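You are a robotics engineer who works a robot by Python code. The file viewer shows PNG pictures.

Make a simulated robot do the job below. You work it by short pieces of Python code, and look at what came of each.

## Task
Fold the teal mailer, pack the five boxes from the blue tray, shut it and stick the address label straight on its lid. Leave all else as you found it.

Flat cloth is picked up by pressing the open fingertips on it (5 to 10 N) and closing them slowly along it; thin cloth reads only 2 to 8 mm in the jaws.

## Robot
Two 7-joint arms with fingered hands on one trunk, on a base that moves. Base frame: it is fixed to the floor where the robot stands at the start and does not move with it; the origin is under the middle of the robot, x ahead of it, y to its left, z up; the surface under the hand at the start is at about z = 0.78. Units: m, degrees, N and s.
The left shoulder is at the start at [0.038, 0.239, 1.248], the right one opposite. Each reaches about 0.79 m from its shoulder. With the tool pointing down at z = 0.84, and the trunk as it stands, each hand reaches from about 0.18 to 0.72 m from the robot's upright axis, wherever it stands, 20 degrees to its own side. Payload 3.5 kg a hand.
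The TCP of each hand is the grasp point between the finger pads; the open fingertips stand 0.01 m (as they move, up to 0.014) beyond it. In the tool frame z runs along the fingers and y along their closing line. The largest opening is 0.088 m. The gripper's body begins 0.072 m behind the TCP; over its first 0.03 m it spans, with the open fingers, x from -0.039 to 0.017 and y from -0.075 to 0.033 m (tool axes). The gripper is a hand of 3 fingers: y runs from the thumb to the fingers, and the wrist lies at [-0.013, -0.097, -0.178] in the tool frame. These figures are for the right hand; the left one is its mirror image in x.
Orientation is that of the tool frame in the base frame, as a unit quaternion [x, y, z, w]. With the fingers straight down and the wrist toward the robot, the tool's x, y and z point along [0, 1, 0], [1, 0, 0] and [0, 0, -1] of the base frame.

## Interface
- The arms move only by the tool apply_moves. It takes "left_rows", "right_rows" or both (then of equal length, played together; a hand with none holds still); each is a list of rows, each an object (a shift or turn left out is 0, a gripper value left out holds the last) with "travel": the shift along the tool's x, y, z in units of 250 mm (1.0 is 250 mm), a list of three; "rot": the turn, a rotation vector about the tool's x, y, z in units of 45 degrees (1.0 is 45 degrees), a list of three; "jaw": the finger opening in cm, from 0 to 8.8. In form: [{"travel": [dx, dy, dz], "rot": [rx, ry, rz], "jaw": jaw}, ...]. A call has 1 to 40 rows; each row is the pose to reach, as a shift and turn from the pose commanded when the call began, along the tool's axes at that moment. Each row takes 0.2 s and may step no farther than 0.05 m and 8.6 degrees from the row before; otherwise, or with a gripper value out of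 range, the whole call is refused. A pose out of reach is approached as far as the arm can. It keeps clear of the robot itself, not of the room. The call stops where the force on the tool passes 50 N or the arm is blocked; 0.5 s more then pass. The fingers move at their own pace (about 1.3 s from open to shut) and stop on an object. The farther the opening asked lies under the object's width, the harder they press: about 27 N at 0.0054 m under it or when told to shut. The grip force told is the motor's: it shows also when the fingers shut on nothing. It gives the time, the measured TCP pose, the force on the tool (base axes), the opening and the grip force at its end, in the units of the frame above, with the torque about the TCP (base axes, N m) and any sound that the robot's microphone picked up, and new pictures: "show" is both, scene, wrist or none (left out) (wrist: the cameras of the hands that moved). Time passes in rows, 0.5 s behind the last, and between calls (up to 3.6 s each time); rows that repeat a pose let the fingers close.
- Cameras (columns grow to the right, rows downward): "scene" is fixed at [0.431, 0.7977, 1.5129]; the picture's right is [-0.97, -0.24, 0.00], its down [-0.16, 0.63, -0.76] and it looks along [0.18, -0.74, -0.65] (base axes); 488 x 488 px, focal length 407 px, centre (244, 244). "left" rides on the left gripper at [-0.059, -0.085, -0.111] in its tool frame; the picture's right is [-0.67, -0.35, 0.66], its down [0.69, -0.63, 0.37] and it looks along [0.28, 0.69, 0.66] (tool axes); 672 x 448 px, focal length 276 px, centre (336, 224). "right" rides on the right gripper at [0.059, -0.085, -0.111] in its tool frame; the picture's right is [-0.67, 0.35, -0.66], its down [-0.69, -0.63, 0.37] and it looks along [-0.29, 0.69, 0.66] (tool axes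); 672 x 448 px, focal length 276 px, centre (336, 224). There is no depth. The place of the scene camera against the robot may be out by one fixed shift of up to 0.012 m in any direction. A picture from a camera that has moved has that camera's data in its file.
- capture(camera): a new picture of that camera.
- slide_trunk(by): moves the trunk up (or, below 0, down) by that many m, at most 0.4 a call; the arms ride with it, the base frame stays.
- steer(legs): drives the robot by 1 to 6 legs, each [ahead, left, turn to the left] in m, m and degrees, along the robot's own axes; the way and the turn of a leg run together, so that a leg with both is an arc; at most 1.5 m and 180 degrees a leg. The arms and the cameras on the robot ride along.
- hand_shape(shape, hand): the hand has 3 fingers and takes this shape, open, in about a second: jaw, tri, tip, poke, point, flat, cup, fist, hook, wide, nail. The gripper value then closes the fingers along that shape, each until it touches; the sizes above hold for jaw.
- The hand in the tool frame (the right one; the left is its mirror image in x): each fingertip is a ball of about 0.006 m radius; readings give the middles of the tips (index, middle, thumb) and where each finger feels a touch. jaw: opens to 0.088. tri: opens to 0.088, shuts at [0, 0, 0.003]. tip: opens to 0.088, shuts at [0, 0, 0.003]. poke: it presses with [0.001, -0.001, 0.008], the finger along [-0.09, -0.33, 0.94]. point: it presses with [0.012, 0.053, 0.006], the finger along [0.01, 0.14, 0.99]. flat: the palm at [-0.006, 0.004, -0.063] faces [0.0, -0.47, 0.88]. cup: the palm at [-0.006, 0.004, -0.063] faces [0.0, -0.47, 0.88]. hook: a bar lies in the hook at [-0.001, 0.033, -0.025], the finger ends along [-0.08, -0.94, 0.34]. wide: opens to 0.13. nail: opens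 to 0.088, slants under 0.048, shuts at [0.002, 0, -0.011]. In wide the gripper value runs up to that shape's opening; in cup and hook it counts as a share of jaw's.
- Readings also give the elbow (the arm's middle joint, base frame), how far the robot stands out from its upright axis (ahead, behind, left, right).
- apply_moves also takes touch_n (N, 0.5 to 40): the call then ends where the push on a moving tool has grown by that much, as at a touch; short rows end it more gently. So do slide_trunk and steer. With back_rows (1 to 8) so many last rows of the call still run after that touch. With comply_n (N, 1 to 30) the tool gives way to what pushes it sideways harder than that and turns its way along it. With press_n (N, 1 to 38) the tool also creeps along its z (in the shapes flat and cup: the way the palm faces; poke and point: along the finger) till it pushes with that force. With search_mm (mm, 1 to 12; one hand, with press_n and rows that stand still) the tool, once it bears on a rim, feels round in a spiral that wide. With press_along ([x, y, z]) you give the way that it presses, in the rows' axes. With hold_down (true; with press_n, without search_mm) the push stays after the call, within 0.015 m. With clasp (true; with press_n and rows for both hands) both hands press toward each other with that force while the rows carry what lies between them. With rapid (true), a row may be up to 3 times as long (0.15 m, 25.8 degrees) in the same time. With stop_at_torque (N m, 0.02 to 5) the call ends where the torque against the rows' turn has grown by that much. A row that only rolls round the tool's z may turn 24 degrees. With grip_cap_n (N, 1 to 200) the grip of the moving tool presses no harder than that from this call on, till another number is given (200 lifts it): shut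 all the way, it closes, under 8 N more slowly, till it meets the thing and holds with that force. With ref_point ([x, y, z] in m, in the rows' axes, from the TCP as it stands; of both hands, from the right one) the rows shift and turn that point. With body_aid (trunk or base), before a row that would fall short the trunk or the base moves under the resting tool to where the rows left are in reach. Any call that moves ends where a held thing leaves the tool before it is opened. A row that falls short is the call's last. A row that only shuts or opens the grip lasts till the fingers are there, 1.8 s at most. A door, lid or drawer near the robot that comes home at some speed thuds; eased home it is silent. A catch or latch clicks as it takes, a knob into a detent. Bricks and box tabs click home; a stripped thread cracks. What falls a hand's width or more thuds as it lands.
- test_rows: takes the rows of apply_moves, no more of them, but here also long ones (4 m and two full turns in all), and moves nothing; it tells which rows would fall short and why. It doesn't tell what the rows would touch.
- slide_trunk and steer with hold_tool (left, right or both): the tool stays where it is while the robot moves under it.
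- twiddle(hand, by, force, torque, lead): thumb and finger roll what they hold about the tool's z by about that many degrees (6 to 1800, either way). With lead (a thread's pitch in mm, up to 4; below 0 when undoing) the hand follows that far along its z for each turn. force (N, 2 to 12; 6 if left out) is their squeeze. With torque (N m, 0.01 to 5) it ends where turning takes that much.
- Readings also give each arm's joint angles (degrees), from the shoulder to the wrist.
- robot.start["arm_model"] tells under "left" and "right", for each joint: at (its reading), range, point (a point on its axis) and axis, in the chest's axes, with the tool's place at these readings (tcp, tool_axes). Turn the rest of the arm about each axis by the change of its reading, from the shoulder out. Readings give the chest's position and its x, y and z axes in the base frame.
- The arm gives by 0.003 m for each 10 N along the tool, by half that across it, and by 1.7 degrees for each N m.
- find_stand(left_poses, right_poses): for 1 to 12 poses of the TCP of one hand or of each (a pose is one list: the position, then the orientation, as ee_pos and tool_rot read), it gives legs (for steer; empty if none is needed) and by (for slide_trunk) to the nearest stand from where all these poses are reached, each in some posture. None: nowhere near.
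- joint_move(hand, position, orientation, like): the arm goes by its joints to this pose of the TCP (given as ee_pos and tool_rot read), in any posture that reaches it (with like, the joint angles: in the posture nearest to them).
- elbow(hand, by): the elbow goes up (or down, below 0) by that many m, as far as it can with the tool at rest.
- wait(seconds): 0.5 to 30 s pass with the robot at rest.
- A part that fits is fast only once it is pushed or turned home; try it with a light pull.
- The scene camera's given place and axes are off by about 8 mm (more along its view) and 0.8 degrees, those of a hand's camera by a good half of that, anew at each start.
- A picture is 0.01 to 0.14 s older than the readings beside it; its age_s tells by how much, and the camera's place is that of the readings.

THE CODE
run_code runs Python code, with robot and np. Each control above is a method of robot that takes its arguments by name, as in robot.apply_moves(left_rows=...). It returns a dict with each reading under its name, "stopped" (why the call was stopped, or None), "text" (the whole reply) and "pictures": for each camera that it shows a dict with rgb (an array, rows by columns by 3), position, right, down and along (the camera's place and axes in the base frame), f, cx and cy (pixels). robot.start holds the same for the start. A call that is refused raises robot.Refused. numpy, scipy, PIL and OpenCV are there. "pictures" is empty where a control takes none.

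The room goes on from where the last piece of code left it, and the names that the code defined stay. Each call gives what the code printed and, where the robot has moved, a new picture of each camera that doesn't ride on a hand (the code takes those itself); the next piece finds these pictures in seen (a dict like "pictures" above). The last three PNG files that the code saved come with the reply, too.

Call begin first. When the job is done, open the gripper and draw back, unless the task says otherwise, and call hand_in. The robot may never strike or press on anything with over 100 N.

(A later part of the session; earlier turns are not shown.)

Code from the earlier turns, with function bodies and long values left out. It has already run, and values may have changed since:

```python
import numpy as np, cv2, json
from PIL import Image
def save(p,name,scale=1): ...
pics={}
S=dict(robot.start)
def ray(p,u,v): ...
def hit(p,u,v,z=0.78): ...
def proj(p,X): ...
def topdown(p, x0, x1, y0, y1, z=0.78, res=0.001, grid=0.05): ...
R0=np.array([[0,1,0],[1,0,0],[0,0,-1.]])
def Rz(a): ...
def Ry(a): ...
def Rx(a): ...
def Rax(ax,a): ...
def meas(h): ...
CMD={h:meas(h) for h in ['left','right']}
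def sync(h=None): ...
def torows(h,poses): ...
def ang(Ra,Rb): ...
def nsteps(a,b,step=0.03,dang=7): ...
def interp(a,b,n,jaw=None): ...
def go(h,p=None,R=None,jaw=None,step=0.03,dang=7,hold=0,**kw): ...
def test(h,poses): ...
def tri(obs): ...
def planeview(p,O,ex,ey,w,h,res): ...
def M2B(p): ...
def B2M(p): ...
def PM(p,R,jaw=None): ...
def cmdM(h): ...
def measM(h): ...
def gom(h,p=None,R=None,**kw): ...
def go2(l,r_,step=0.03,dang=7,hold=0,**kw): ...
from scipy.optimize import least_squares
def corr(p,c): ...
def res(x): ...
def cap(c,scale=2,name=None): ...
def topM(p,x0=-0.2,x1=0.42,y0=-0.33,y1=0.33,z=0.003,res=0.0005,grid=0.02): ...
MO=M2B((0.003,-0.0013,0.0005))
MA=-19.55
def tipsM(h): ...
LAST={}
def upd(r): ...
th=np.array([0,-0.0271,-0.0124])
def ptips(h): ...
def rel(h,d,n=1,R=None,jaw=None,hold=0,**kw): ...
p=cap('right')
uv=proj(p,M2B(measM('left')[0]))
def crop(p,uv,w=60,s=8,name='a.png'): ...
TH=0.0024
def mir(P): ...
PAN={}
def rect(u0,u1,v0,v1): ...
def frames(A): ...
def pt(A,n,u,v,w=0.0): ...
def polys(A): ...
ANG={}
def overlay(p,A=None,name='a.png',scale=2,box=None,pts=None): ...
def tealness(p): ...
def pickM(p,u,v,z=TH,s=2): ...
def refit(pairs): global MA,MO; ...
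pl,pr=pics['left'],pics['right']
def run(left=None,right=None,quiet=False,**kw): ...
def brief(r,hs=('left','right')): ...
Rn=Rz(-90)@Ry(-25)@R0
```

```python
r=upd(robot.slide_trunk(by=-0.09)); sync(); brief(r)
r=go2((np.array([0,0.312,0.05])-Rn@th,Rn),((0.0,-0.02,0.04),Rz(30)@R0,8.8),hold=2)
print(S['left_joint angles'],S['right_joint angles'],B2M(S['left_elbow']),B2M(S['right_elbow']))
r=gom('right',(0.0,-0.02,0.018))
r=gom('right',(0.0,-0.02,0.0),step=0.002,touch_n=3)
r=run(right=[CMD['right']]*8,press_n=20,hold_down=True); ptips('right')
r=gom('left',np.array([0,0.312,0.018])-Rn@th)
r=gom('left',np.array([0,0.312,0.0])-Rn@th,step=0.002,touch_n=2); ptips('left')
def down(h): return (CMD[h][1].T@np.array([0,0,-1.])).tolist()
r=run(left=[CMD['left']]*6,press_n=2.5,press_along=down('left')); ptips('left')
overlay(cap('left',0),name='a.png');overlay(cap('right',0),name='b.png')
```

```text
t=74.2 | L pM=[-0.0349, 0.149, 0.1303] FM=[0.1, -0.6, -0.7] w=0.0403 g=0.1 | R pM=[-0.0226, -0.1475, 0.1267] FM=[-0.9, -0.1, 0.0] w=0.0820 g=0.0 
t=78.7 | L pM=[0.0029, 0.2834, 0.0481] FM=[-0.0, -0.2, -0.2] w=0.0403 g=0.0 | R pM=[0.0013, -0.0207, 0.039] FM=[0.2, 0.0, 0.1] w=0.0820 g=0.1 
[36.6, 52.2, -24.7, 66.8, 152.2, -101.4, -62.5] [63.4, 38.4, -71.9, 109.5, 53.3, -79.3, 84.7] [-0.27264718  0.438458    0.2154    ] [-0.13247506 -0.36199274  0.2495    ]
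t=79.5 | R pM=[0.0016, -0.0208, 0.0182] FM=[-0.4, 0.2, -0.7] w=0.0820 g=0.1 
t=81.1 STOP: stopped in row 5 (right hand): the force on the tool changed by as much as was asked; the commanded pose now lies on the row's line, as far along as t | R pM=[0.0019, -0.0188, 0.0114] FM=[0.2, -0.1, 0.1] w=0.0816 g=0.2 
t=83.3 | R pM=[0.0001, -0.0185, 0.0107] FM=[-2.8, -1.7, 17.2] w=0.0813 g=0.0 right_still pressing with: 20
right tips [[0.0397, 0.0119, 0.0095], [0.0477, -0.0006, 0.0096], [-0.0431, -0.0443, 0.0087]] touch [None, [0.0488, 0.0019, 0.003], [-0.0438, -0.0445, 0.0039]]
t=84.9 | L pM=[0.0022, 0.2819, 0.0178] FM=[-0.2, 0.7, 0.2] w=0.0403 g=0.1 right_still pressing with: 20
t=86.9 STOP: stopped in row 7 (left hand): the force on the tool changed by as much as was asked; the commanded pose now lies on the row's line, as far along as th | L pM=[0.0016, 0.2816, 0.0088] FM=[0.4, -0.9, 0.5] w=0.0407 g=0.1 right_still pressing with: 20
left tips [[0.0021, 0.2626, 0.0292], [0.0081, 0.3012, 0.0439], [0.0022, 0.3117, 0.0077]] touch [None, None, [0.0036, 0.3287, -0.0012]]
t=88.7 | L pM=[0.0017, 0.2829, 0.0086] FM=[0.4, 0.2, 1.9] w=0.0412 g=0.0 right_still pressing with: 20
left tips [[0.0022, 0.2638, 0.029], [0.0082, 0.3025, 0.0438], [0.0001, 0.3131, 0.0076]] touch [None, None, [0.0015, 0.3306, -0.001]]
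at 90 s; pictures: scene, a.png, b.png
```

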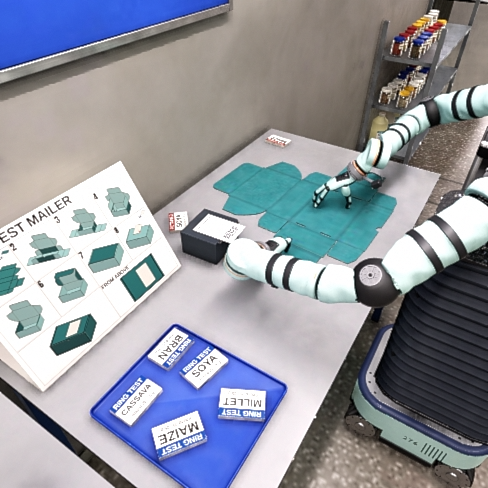

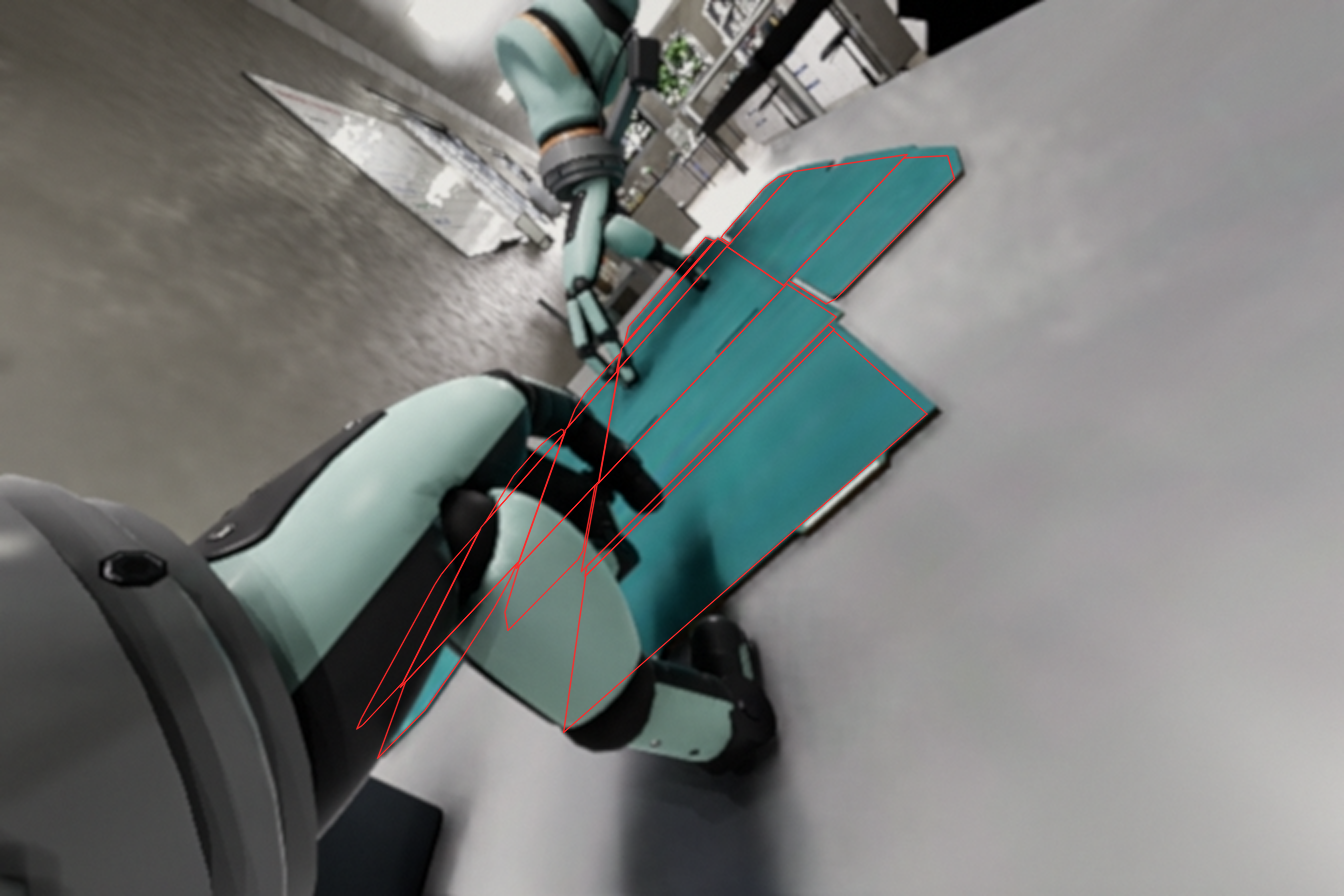

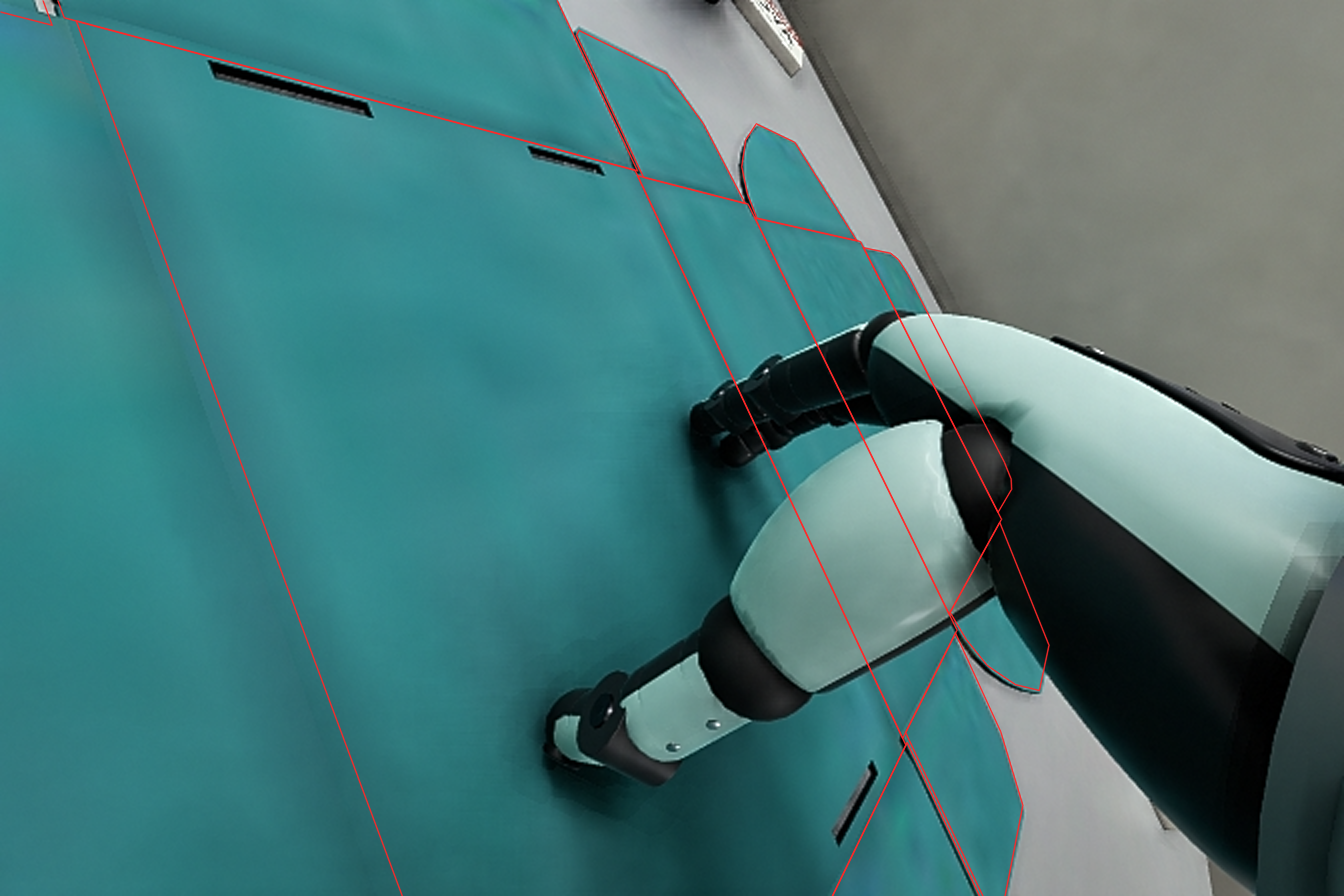

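```python
Rn=Rz(-90)@Ry(-19)@R0
r=gom('left',np.array([0,0.306,0.012])-Rn@th,Rn)
r=run(left=[CMD['left']]*12,press_n=2.5,press_along=down('left')); ptips('left')
for i in range(7):
    r=rel('left',(0,-0.0025,0),n=2,hold=2,press_n=2.0,press_along=down('left')); ptips('left')
    f=Rz(MA).T@np.array(LAST['left_mean force'])
    if f[1]>7: break
overlay(cap('left',0),name='a.png')
```

```text
t=92.5 | L pM=[-0.0023, 0.2757, 0.0084] FM=[0.5, -0.0, 0.4] w=0.0404 g=0.1 right_still pressing with: 20
t=95.2 | L pM=[-0.0016, 0.2755, 0.0039] FM=[-0.2, -0.0, 1.2] w=0.0406 g=0.1 right_still pressing with: 20
left tips [[-0.001, 0.2544, 0.0222], [0.005, 0.2914, 0.0408], [-0.0024, 0.3055, 0.0066]] touch [None, None, [0.001, 0.3084, -0.001]]
t=96.4 | L pM=[-0.0011, 0.2735, 0.0042] FM=[-0.3, 1.0, 2.6] w=0.0407 g=0.1 right_still pressing with: 20
left tips [[-0.0005, 0.2525, 0.0225], [0.0056, 0.2895, 0.0411], [-0.0015, 0.3033, 0.0051]] touch [None, None, [0.0006, 0.3211, -0.0012]]
t=97.4 | L pM=[-0.0005, 0.2706, 0.0048] FM=[-0.1, 1.0, 2.4] w=0.0403 g=0.0 right_still pressing with: 20
left tips [[0.0001, 0.2497, 0.0232], [0.0063, 0.2867, 0.0417], [-0.0012, 0.2996, 0.0079]] touch [None, None, [0.0029, 0.3018, 0.0004]]
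t=98.7 | L pM=[-0.0009, 0.2674, 0.0047] FM=[0.6, 0.7, 2.3] w=0.0404 g=0.0 right_still pressing with: 20
left tips [[-0.0003, 0.2465, 0.0231], [0.0059, 0.2835, 0.0416], [-0.0023, 0.2961, 0.0073]] touch [None, None, [0.0015, 0.304, 0.0005]]
t=99.9 | L pM=[-0.0009, 0.2656, 0.0042] FM=[0.5, 1.1, 2.1] w=0.0404 g=0.0 right_still pressing with: 20
left tips [[-0.0003, 0.2446, 0.0226], [0.0059, 0.2816, 0.0411], [-0.0024, 0.2959, 0.0064]] touch [None, None, [-0.0001, 0.2896, 0.0013]]
t=101.3 | L pM=[-0.0001, 0.2648, 0.0051] FM=[-0.7, 5.9, 2.9] w=0.0409 g=0.0 right_still pressing with: 20
left tips [[0.0005, 0.2437, 0.0234], [0.0068, 0.2807, 0.042], [-0.0016, 0.295, 0.0073]] touch [None, None, [0.0008, 0.2905, 0.0023]]
t=102.7 | L pM=[-0.0006, 0.2641, 0.0045] FM=[1.1, 10.4, 2.0] w=0.0412 g=0.0 right_still pressing with: 20
left tips [[0.0, 0.2431, 0.0229], [0.0062, 0.2801, 0.0414], [-0.0045, 0.2936, 0.0059]] touch [None, None, [-0.0018, 0.288, 0.0017]]
at 103 s; pictures: scene, a.png
```

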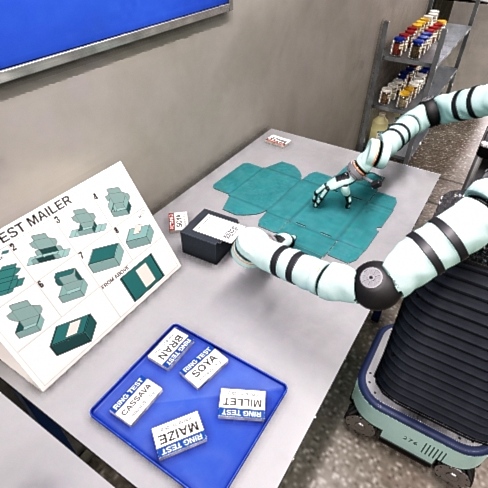

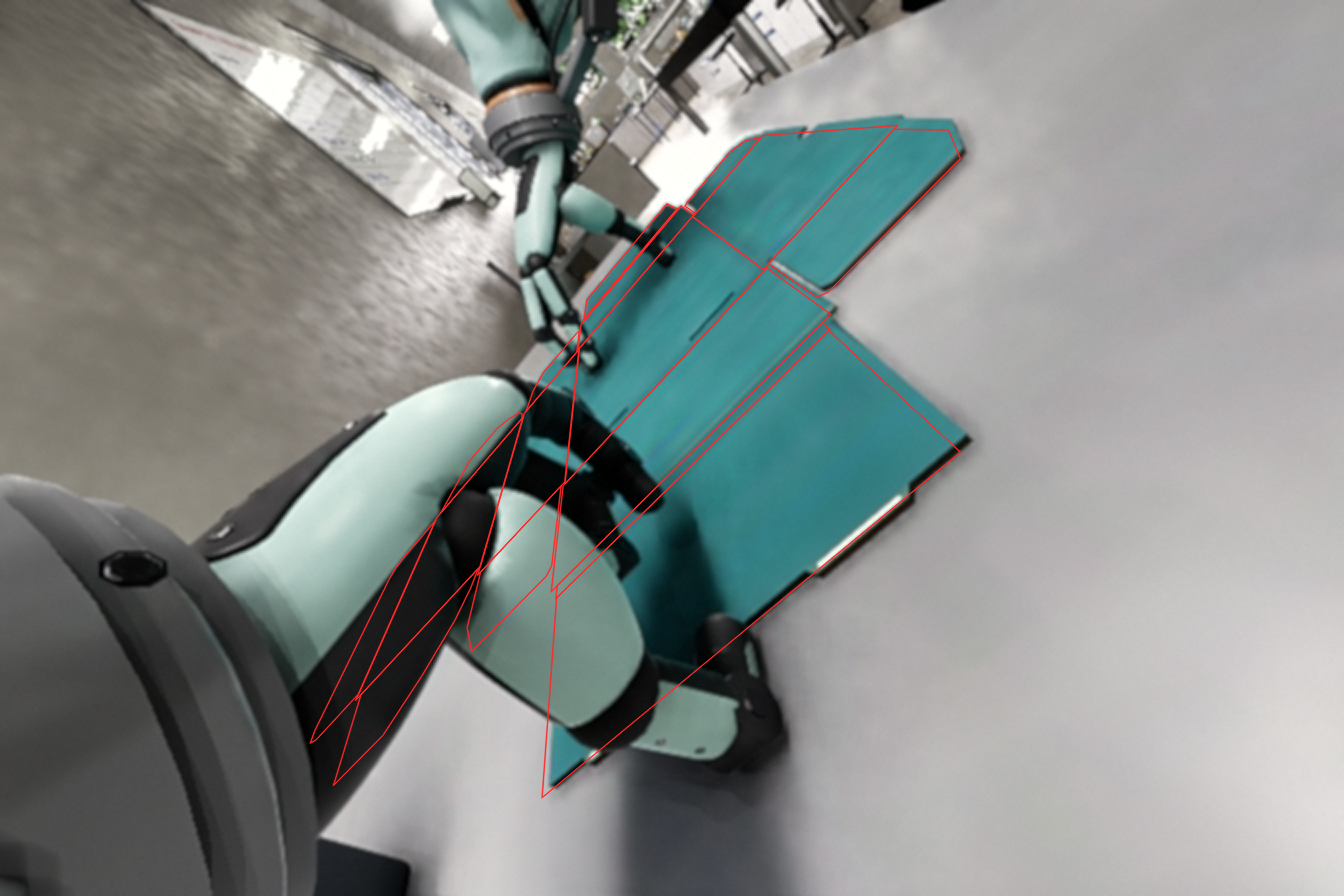

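```python
for i in range(4):
    r=rel('left',(0,-0.0005,0.004),n=2,hold=2); ptips('left')
overlay(cap('left',0),name='a.png')
```

```text
t=105.8 | L pM=[-0.0012, 0.2633, 0.0083] FM=[-1.3, 11.2, 0.1] w=0.0416 g=0.1 right_still pressing with: 20
left tips [[-0.0006, 0.2422, 0.0267], [0.0056, 0.2792, 0.0452], [-0.0035, 0.2917, 0.0106]] touch [None, None, [-0.0023, 0.2864, 0.0041]]
t=107.2 | L pM=[-0.0001, 0.263, 0.0134] FM=[0.1, 11.2, 0.7] w=0.0416 g=0.0 right_still pressing with: 20
left tips [[0.0005, 0.242, 0.0318], [0.0067, 0.279, 0.0503], [-0.0038, 0.2908, 0.0171]] touch [None, None, [-0.0012, 0.2863, 0.0116]]
t=108.5 | L pM=[-0.001, 0.2602, 0.0158] FM=[1.4, 9.8, 0.6] w=0.0416 g=0.1 right_still pressing with: 20
left tips [[-0.0004, 0.2392, 0.0342], [0.0059, 0.2762, 0.0527], [-0.0062, 0.2891, 0.0171]] touch [None, None, [-0.0022, 0.2832, 0.0131]]
t=109.8 | L pM=[-0.0007, 0.2615, 0.0197] FM=[-0.5, 9.5, 1.5] w=0.0416 g=0.0 right_still pressing with: 20
left tips [[-0.0001, 0.2405, 0.0381], [0.0061, 0.2775, 0.0566], [-0.004, 0.2913, 0.0221]] touch [None, None, [-0.0033, 0.2853, 0.0165]]
at 110 s; pictures: scene, a.png
```

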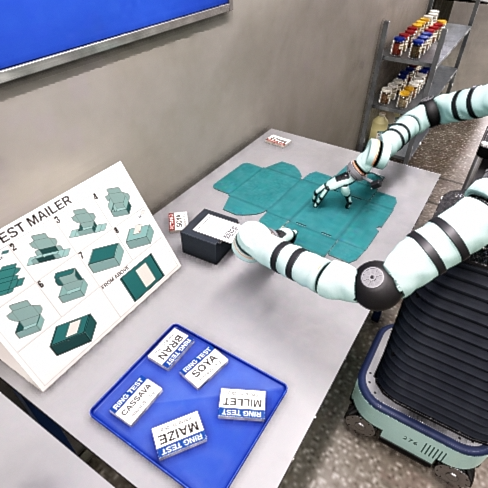

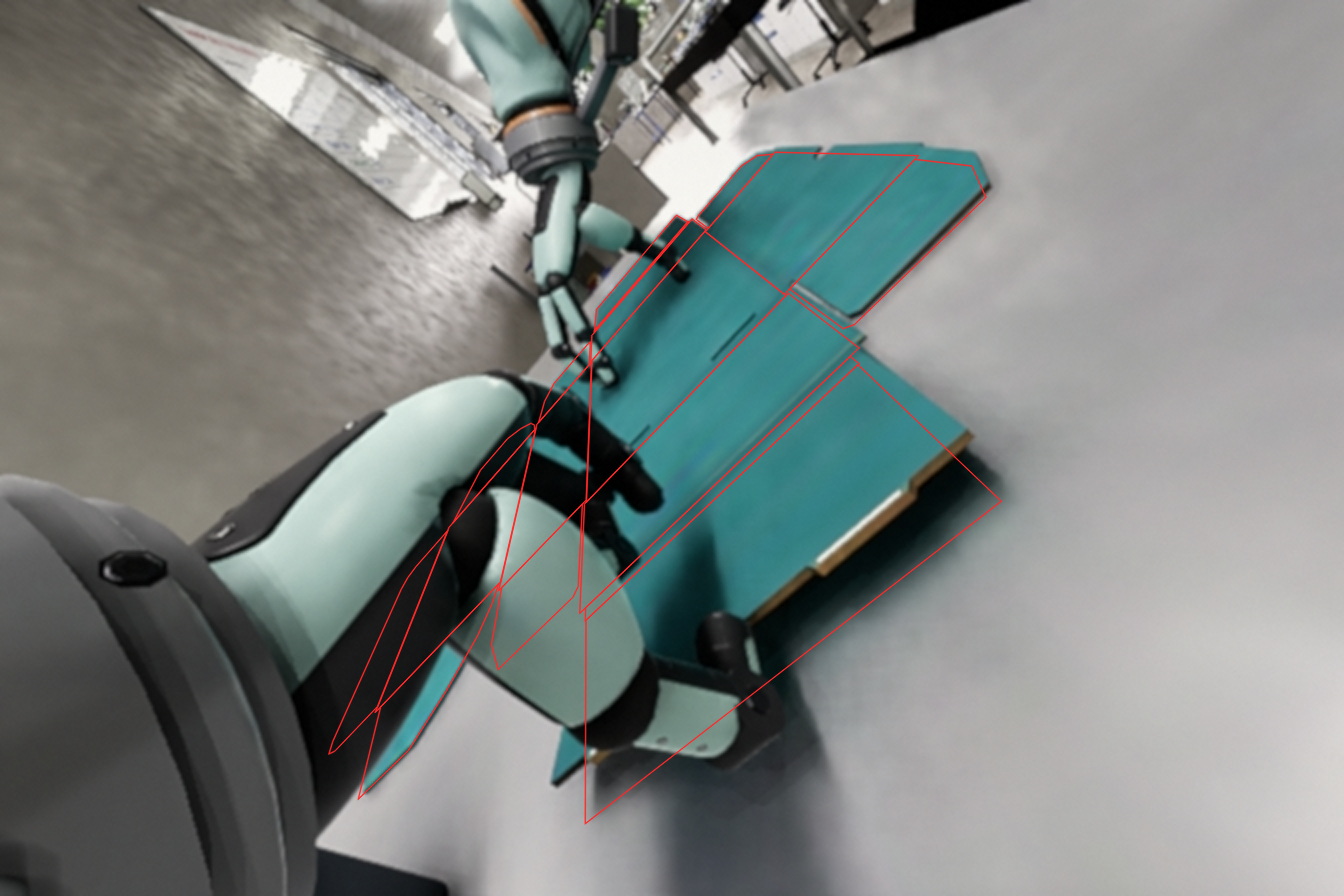

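```python
tp=tipsM('left')[2]; c0=cmdM('left')[0]; Rn=cmdM('left')[1]
t0=np.degrees(np.arcsin(0.0155/0.083)); print(t0)
def e(t): return np.array([0,0.083*np.cos(np.radians(t)),0.083*np.sin(np.radians(t))])
for a,b in ((t0,25),(25,40),(40,55)):
    L=[PM(c0+e(t)-e(t0)+np.array([0,0.0015,0]),Rn) for t in np.linspace(a,b,5)[1:]]
    r=run(left=L+[L[-1]]*2); ptips('left')
overlay(cap('left',0),{'TL':27,'IL':27},name='a.png');overlay(cap('right',0),{'TL':27,'IL':27},name='b.png')
```

```text
10.763002672410622
t=113.6 | L pM=[0.0, 0.252, 0.0383] FM=[-1.1, 3.1, 0.5] w=0.0397 g=0.1 right_still pressing with: 20
left tips [[0.0007, 0.2311, 0.0567], [0.0068, 0.2681, 0.0751], [-0.0015, 0.2807, 0.0408]] touch None
t=115.0 | L pM=[-0.0014, 0.2443, 0.0597] FM=[-0.3, -0.1, 0.2] w=0.0397 g=0.1 right_still pressing with: 20
left tips [[-0.0008, 0.2233, 0.0781], [0.0053, 0.2604, 0.0966], [-0.002, 0.2729, 0.0614]] touch None
t=116.4 | L pM=[-0.0003, 0.2293, 0.0725] FM=[0.2, -0.3, 0.1] w=0.0397 g=0.0 right_still pressing with: 20
left tips [[0.0004, 0.2083, 0.0909], [0.0065, 0.2454, 0.1093], [-0.0009, 0.2579, 0.0742]] touch None
at 118 s; pictures: scene, a.png, b.png
```

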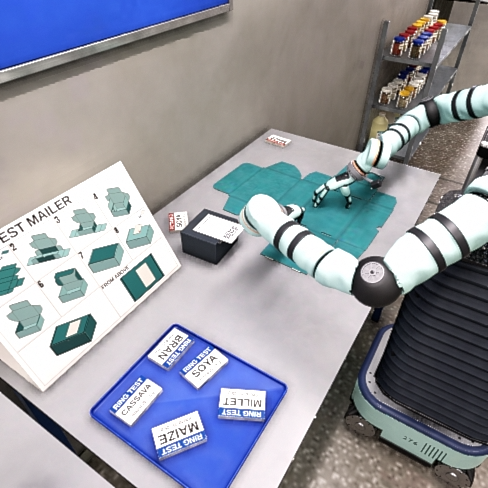

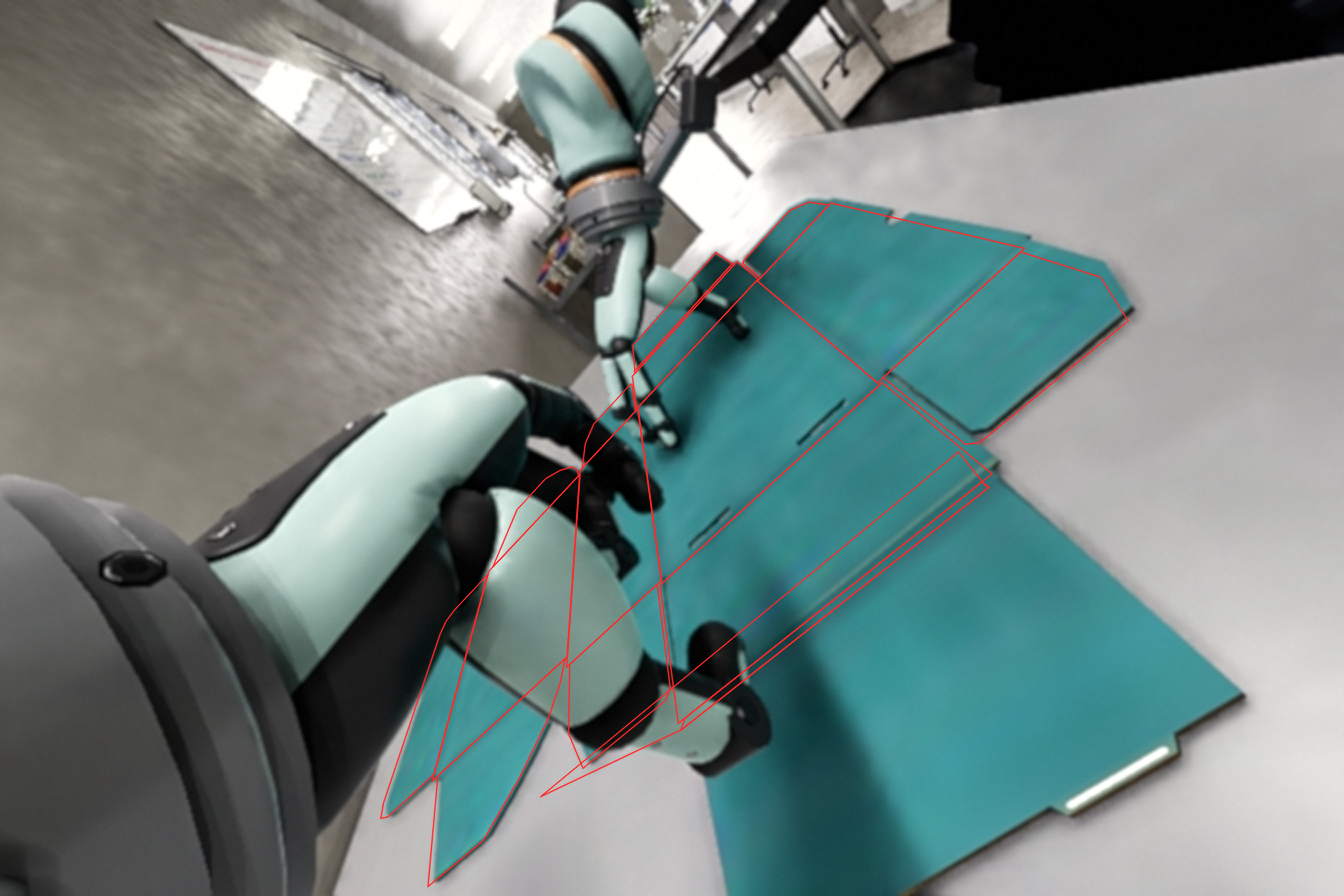

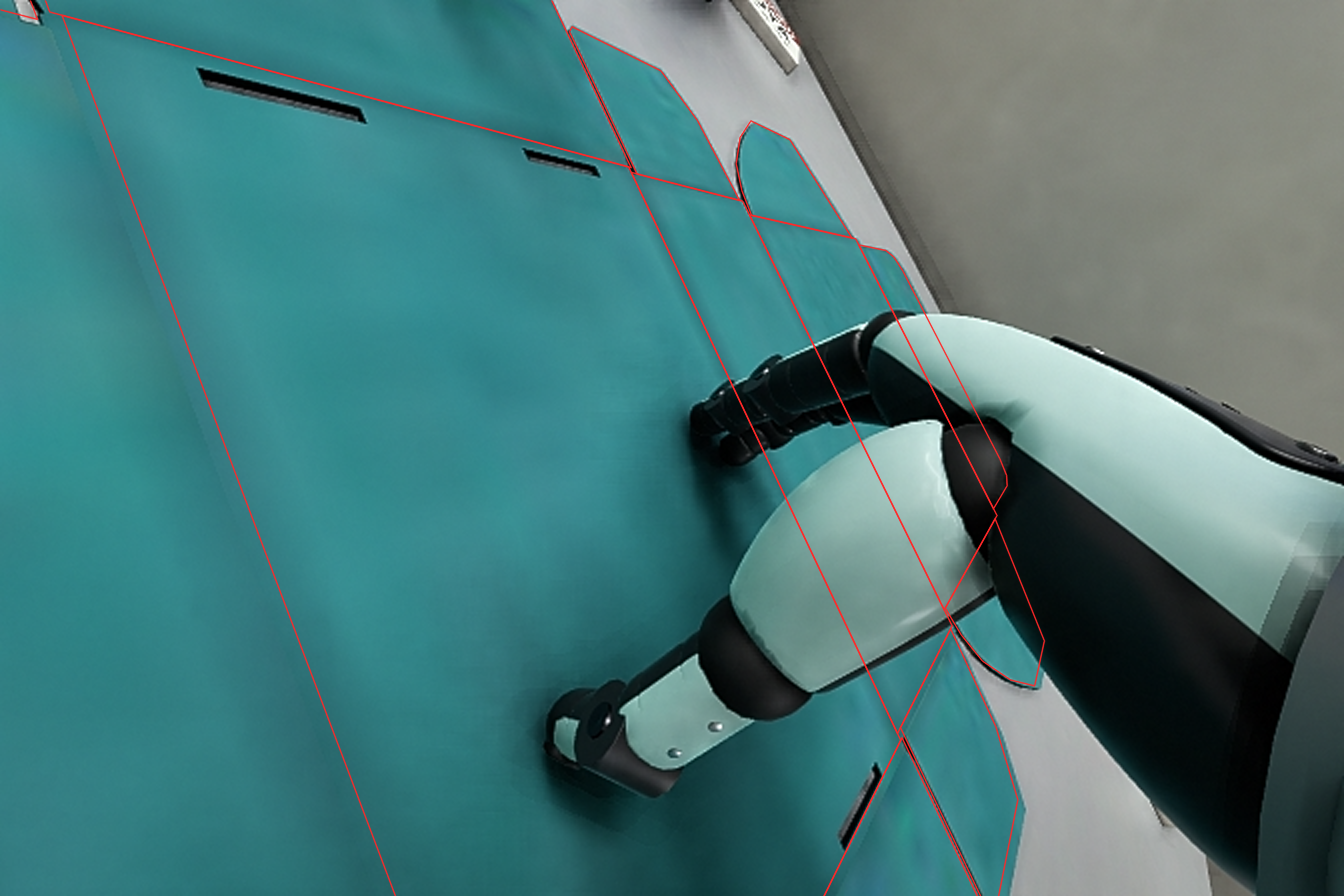

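```python
r=rel('right',(0,0,0.05),n=3)
r=go2(((-0.03,0.17,0.20),Ry(10)@R0),((-0.03,-0.17,0.20),Ry(10)@R0),hold=2)
from scipy import ndimage as ndi
from scipy.optimize import minimize
def autofit_flat(ps,A={},use=None,apply=True):
    global MO,MA
    pts=[];nrm=[]
    PP=polys(A)
    def inside(q):
        return any(cv2.pointPolygonTest((P[:,:2]*1000).astype(np.float32),(float(q[0]*1000),float(q[1]*1000)),False)>=0 for P in PP.values())
    for n,P in PP.items():
        if use and n not in use: continue
        c=P.mean(0)
        for a,b in zip(P,np.roll(P,-1,0)):
            L=np.linalg.norm(b-a); d=(b-a)/L; nn=np.array([d[1],-d[0],0]); nn*=np.sign(nn@((a+b)/2-c))
            for t in np.arange(0.005,L-0.004,0.006):
                q=a+d*t
                if not inside(q+nn*0.012) and not inside(q+nn*0.006): pts.append(q);nrm.append(nn)
    pts=np.array(pts);nrm=np.array(nrm)
    x=np.zeros(3)
    for rng in (0.02,0.008,0.004):
        rows=[];rhs=[]
        for p in ps:
            T=tealness(p); G=p['rgb'].astype(np.float32).mean(-1)
            s=np.linspace(-rng,rng,41)
            R=Rz(np.degrees(x[2]))
            for q,nn in zip(pts,nrm):
                Q=(q+s[:,None]*nn)@R.T+[x[0],x[1],0]; Q=MO+Q@Rz(MA).T
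                if ((Q-p['position'])@p['along']).min()<0.03: continue
                uv=proj(p,Q)-0.5
                if uv.min()<1 or uv[:,0].max()>T.shape[1]-2 or uv[:,1].max()>T.shape[0]-2: continue
                t=ndi.map_coordinates(T,uv[:,::-1].T,order=1); g=ndi.map_coordinates(G,uv[:,::-1].T,order=1)
                if t[:4].mean()<0.35 or abs(t[-4:].mean())>0.12 or g[-4:].mean()<90 or g[:4].mean()<55: continue
                k=np.argmax(t<(t[:4].mean()+t[-4:].mean())/2)
                rows.append([nn[0],nn[1],q[0]*nn[1]-q[1]*nn[0]]); rhs.append(s[k]-(s[1]-s[0])/2)
        rows=np.array(rows);rhs=np.array(rhs)
        sol=least_squares(lambda d:rows@d-rhs,np.zeros(3),loss='soft_l1',f_scale=0.001); x+=sol.x
    print('fit',np.round(x[:2],4),round(np.degrees(x[2]),2),'n',len(rhs),'mad',np.median(abs(sol.fun)).round(4))
    if apply: MO=M2B((x[0],x[1],0)); MA+=np.degrees(x[2])
autofit_flat([cap('left',0),cap('right',0)])
overlay(pics['right'],name='b.png')
print('robot in M',B2M([S['robot x, y, heading'][0],S['robot x, y, heading'][1],0.78]),MA)
for yaw in (0,-20):
    Rn=Rz(yaw)@Ry(-19)@R0
    test('left',[PM(np.array([-0.17,0.035,0.08])-Rn@th,Rn),PM(np.array([-0.17,0.035,0.005])-Rn@th,Rn)])
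test('right',[PM((0.04,0.0,0.1),Rz(90)@R0),PM((0.04,0.0,0.01),Rz(90)@R0)])
```

```text
t=120.9 | R pM=[0.0021, -0.0177, 0.0516] FM=[-0.0, 0.1, 0.0] w=0.0868 g=0.1 
t=125.1 | L pM=[-0.0297, 0.1688, 0.1995] FM=[0.1, 0.1, 0.1] w=0.0397 g=0.0 | R pM=[-0.0284, -0.1695, 0.1963] FM=[0.1, -0.1, 0.2] w=0.0867 g=0.0 
fit [-0.0003 -0.0038] 0.39 n 270 mad 0.0004
robot in M [-0.46750069 -0.01461179 -0.0005    ] -21.29578961821988
every row is in reach
left fingertips at the last pose, as now bent (base frame): [[0.303, -0.189, 0.8], [0.271, -0.169, 0.819], [0.256, -0.172, 0.784]]
every row is in reach
left fingertips at the last pose, as now bent (base frame): [[0.294, -0.204, 0.8], [0.27, -0.175, 0.819], [0.255, -0.172, 0.784]]
every row is in reach
right fingertips at the last pose, as now bent (base frame): [[0.452, -0.232, 0.786], [0.466, -0.237, 0.785], [0.421, -0.327, 0.787]]
at 125 s; pictures: scene, b.png
```

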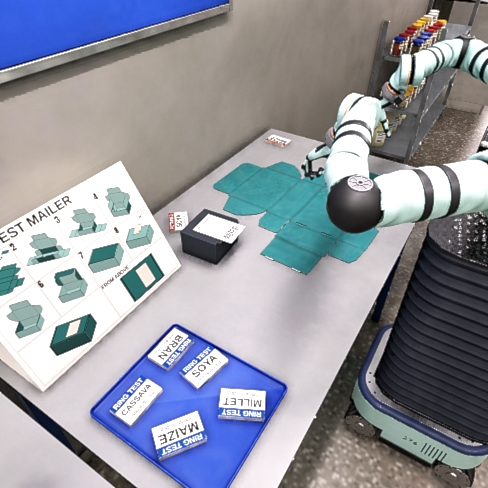

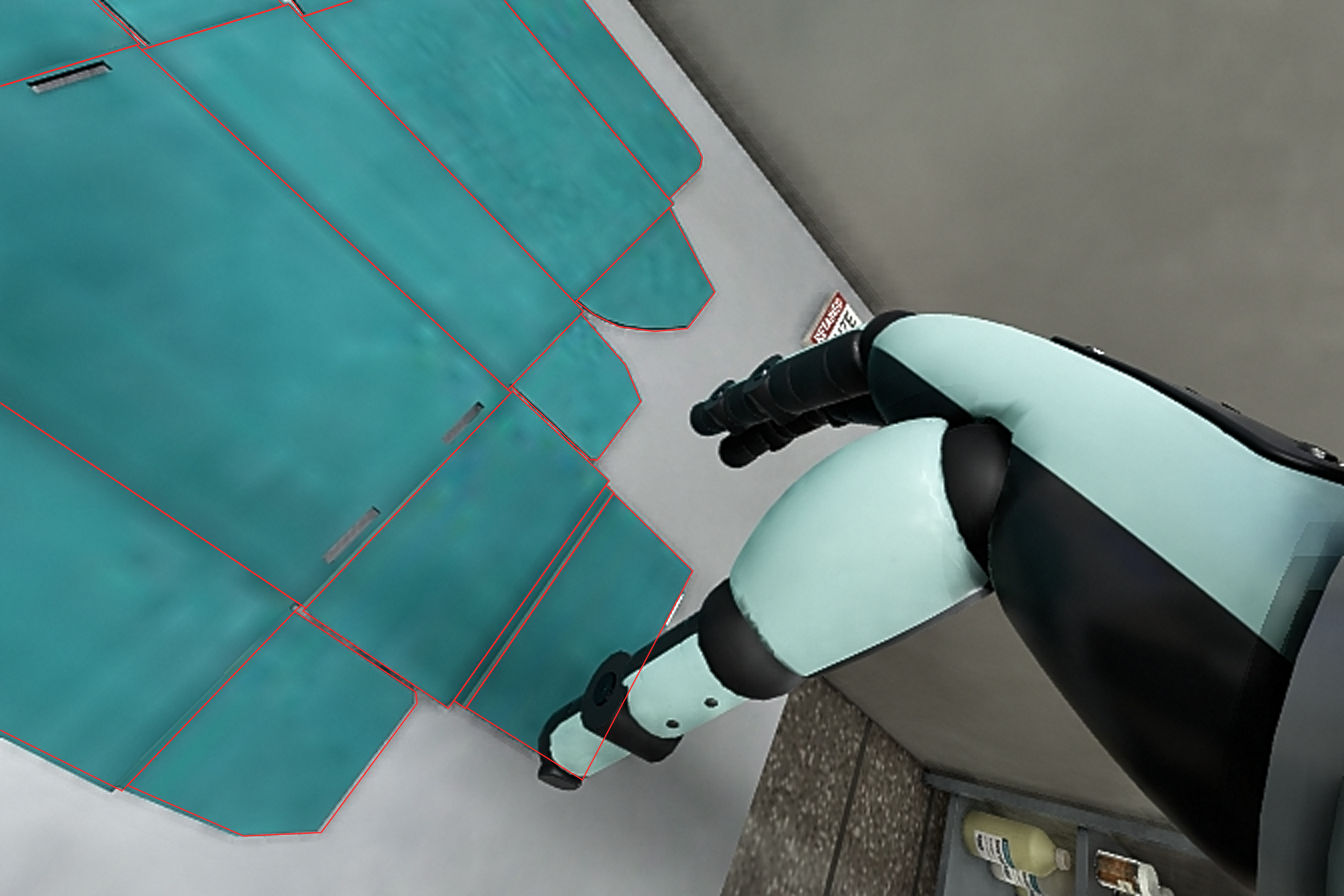

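```python
def FM(h): return Rz(MA).T@np.array(LAST.get(h+'_mean force',S[h+'_wrist_force']))
def alongM(h,d): d=np.asarray(d,float); return (CMD[h][1].T@Rz(MA)@(d/np.linalg.norm(d))).tolist()
def hold(h,p,R,force=20,jaw=8.8,z0=0.05):
    gom(h,(p[0],p[1],z0),R,jaw=jaw,quiet=True)
    gom(h,(p[0],p[1],0.019),quiet=True,hold=1)
    rel(h,(0,0,-0.02),n=10,touch_n=3,quiet=True)
    r=run(**{h:[CMD[h]]*8},press_n=force,hold_down=True,press_along=down(h)); ptips(h)
def catch_edge(h,edge,inw,R,fmax=7,gap=0.014):
    edge=np.array([edge[0],edge[1],0.]); inw=np.array([inw[0],inw[1],0.])
    t=np.array(S[h+'_fingertips'][2]); p=edge-inw*gap
    gom(h,p+[0,0,0.03]-R@t,R,quiet=True)
    gom(h,p+[0,0,0.011]-R@t,R,quiet=True,hold=1)
    for i in range(3):
        run(**{h:[CMD[h]]*8},press_n=2.5,press_along=down(h),quiet=True)
        if LAST.get(h+'_touch'): break
    ptips(h)
    for i in range(10):
        rel(h,inw*0.0025,n=2,hold=2,press_n=2.0,press_along=down(h),quiet=True)
        f=FM(h); print(np.round(tipsM(h)[2],4),np.round(f,1))
        if -f@inw>fmax: return True
    return False
def arc_press(h,inw,rad,angs,force=8):
    inw=np.array([inw[0],inw[1],0.])
    e=lambda t:rad*(-inw*np.cos(np.radians(t))+np.array([0,0,np.sin(np.radians(t))]))
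    for a,b in zip(angs[:-1],angs[1:]):
        c0,R=cmdM(h)
        L=[PM(c0+e(t)-e(a),R) for t in np.linspace(a,b,5)[1:]]
        r=run(**{h:L+[L[-1]]*2},press_n=force,press_along=alongM(h,-e((a+b)/2)),quiet=True)
        tc=LAST.get(h+'_touch'); p,Rm=measM(h)
        print(b,np.round(tipsM(h)[2],4),np.round(FM(h),1),None if not tc else [None if x is None else np.round(p+Rm@np.array(x),4).tolist() for x in tc])
        if np.linalg.norm(FM(h))<2 or r['stopped']: return False
    return True
Rn=Rz(-5)@Ry(-19)@R0
r=go2(((-0.14,0.06,0.10),Rn),((0.04,0.0,0.10),Rz(90)@R0))
hold('right',(0.04,0.01),Rz(90)@R0)
ok=catch_edge('left',(-0.157,0.035),(1,0),Rn)
if ok: arc_press('left',(1,0),0.081,[0,6,14,24,34])
overlay(cap('left',0),{'F':34},name='a.png')
```

```text
!! off target left [0.0607 0.0258 0.0383] 12.2
  !! off target right [-0.0462 -0.051   0.0328] 34.8
t=127.4 | L pM=[-0.0929, 0.1061, 0.1383] FM=[-0.9, -1.1, -0.4] w=0.0401 g=0.2 | R pM=[0.0155, -0.0643, 0.1328] FM=[0.6, -0.3, -0.4] w=0.0867 g=0.0 left hand out of reach, approached as far as the arm can: row 8 (row 8: joint 4 at its end (1 is at the shoulder); short by 0.005 m and 1.0 degrees)
t=132.0 STOP: stopped in row 7 (right hand): the force on the tool changed by as much as was asked; the commanded pose now lies on the row's line, as far along as t | R pM=[0.0413, 0.0087, 0.0125] FM=[0.1, -0.4, 0.2] w=0.0864 g=0.0 
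t=133.8 | R pM=[0.0418, 0.0085, 0.0103] FM=[0.8, -3.4, 16.7] w=0.0808 g=0.0 right_still pressing with: 20
right tips [[0.0359, 0.0581, 0.009], [0.0513, 0.0588, 0.0086], [0.0413, -0.0421, 0.008]] touch [None, [0.0513, 0.0613, 0.0026], [0.0409, -0.0427, 0.0028]]
left tips [[-0.1207, 0.0321, 0.022], [-0.157, 0.0413, 0.0408], [-0.1699, 0.0347, 0.0062]] touch [None, None, [-0.1886, 0.0382, -0.001]]
[-0.1685  0.0354  0.0061] [-0.5  1.   2.8]
[-0.1666  0.0326  0.007 ] [-2.2  1.3  2.3]
[-0.1676  0.0323  0.0052] [-7.5  1.6  2.2]
6 [-0.1678  0.0312  0.0152] [-9.1  0.9 -0.9] [None, None, [-0.1614, 0.034, 0.0089]]
14 [-0.1614  0.0345  0.0264] [-0.6  0.4 -0.2] None
at 147 s; pictures: scene, a.png
```

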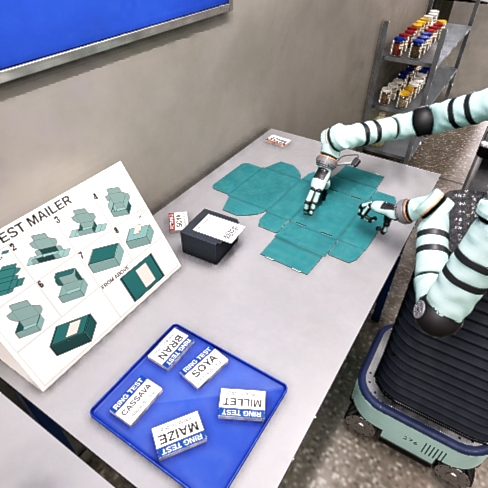

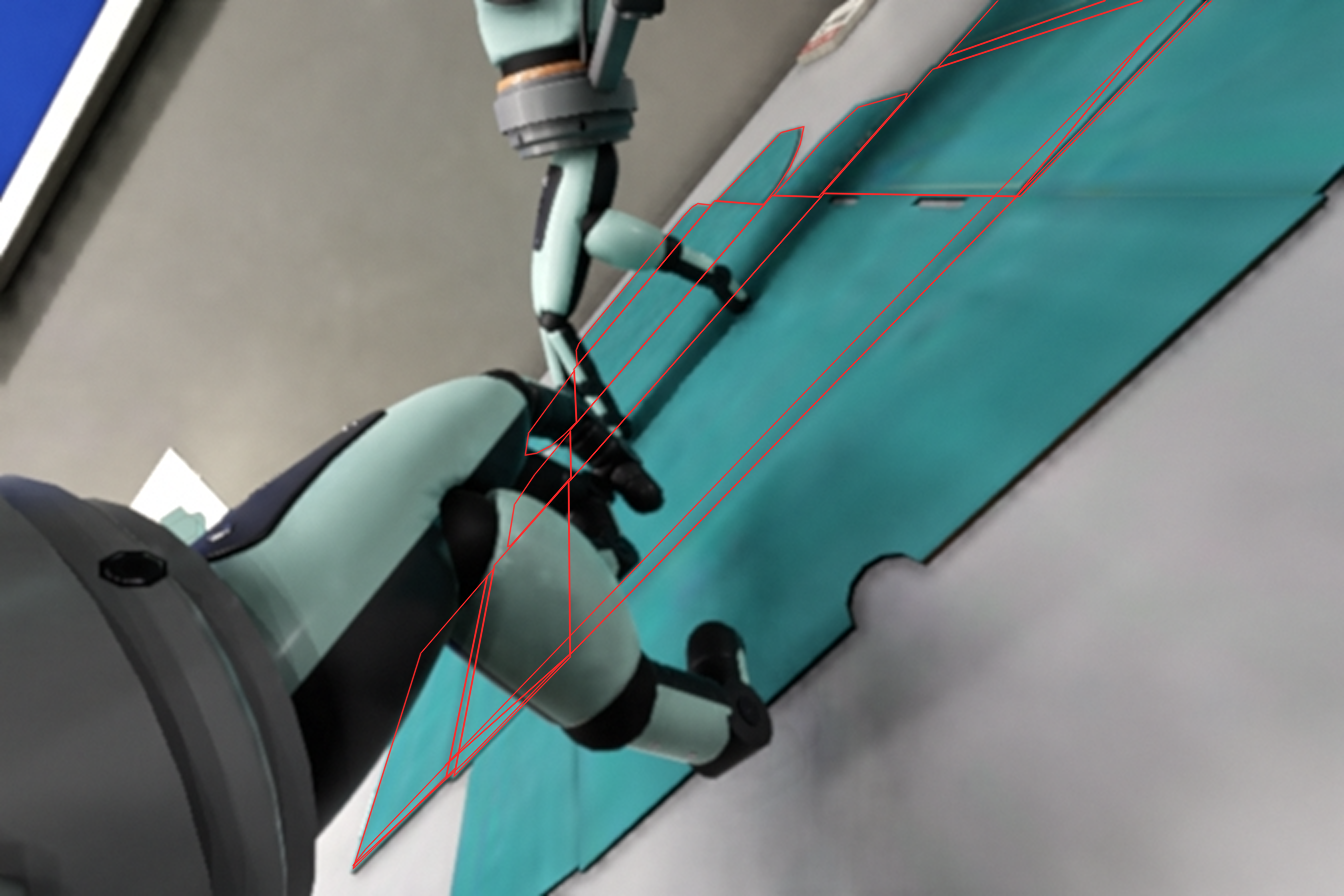

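```python
r=rel('left',(0,0,0.05),n=3,quiet=True)
r=rel('right',(0,0,0.06),n=3,quiet=True)
r=upd(robot.steer(legs=[[-0.07,0,-2.3]])); sync(); brief(r); print(S['robot x, y, heading'])
PAN['F']=('base',(-.076,0),(-1,0),rect(-.160,-.076,-.115,.115))
Rn=Rz(0)@Ry(-17)@R0
r=gom('right',(0.04,0.01,0.08),Rz(90)@R0)
hold('right',(0.04,0.02),Rz(90)@R0,force=28)
ok=catch_edge('left',(-0.160,0.035),(1,0),Rn,fmax=11)
def arc_roll(h,inw,rad,angs,tilts,force=8):
    inw=np.array([inw[0],inw[1],0.]); ax=np.cross([0,0,1],inw)
    e=lambda t:rad*(-inw*np.cos(np.radians(t))+np.array([0,0,np.sin(np.radians(t))]))
    for a,b,dt in zip(angs[:-1],angs[1:],tilts):
        c0,R=cmdM(h); cp=tipsM(h)[2]+inw*0.006+[0,0,-0.004]
        L=[]
        for s in np.linspace(0,1,6)[1:]:
            Q=Rax(ax,-dt*s); L.append(PM(cp+Q@(c0-cp)+e(a+(b-a)*s)-e(a),Q@R))
        r=run(**{h:L+[L[-1]]*2},press_n=force,press_along=alongM(h,-e((a+b)/2)),quiet=True)
        tc=LAST.get(h+'_touch'); p,Rm=measM(h)
        print(b,np.round(tipsM(h)[2],4),np.round(FM(h),1),None if not tc else [None if x is None else np.round(p+Rm@np.array(x),4).tolist() for x in tc])
        if np.linalg.norm(FM(h))<1.5 or r['stopped']: return False
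    return True
if ok: arc_roll('left',(1,0),0.084,[0,3,7,12,20,30],[4,8,8,5,0],force=14)
overlay(cap('left',0),{'F':30},name='a.png')
```

```text
t=152.3 | L pM=[-0.2, 0.0199, 0.0724] FM=[-0.0, -0.4, -0.7] w=0.0408 g=0.1 | R pM=[-0.0298, -0.0093, 0.0619] FM=[0.2, 0.2, 0.5] w=0.0866 g=0.1 
[-0.1032, -0.0904, -21.3]
t=153.4 | R pM=[0.0401, 0.0069, 0.08] FM=[-0.3, 0.1, 0.3] w=0.0866 g=0.1 
t=157.9 STOP: stopped in row 6 (right hand): the force on the tool changed by as much as was asked; the commanded pose now lies on the row's line, as far along as t | R pM=[0.0419, 0.0204, 0.0124] FM=[0.3, -0.1, 0.0] w=0.0866 g=0.0 
t=160.1 | R pM=[0.0394, 0.0197, 0.0108] FM=[-1.1, -4.1, 23.3] w=0.0845 g=0.0 right_still pressing with: 28
right tips [[0.0334, 0.0693, 0.01], [0.0494, 0.0698, 0.0088], [0.0392, -0.0303, 0.0083]] touch [None, [0.0465, 0.0719, 0.0023], [0.0399, -0.0301, 0.0031]]
left tips [[-0.1237, 0.0356, 0.0205], [-0.16, 0.0416, 0.0404], [-0.1748, 0.0341, 0.0061]] touch [None, None, [-0.1758, 0.0381, -0.0008]]
[-0.1727  0.0352  0.0074] [-0.6  0.   1.7]
[-0.169   0.034   0.0055] [-0.2  0.   2.4]
[-0.1667  0.0362  0.0063] [-1.2  0.5  1.8]
[-0.166   0.0325  0.0061] [-5.1  1.2  2. ]
[-0.1639  0.0341  0.0068] [-9.5  0.3  2.7]
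[-0.1637  0.032   0.0057] [-14.2   0.6   2.3]
3 [-0.1638  0.0314  0.0116] [-15.9  -0.   -0.3] [None, None, [-0.1563, 0.0329, 0.0073]]
7 [-0.1624  0.0318  0.0151] [-14.3  -1.2   0.3] [None, None, [-0.1578, 0.0339, 0.0104]]
12 [-0.1621  0.0318  0.0233] [-14.6  -1.8   0.6] [None, None, [-0.1554, 0.0357, 0.0195]]
20 [-0.16    0.0316  0.0326] [-14.3  -1.    1.9] [None, None, [-0.1513, 0.0348, 0.0297]]
30 [-0.1532  0.0335  0.0474] [-12.6  -3.7   3.6] [None, None, [-0.1453, 0.0359, 0.0455]]
at 182 s; pictures: scene, a.png
```

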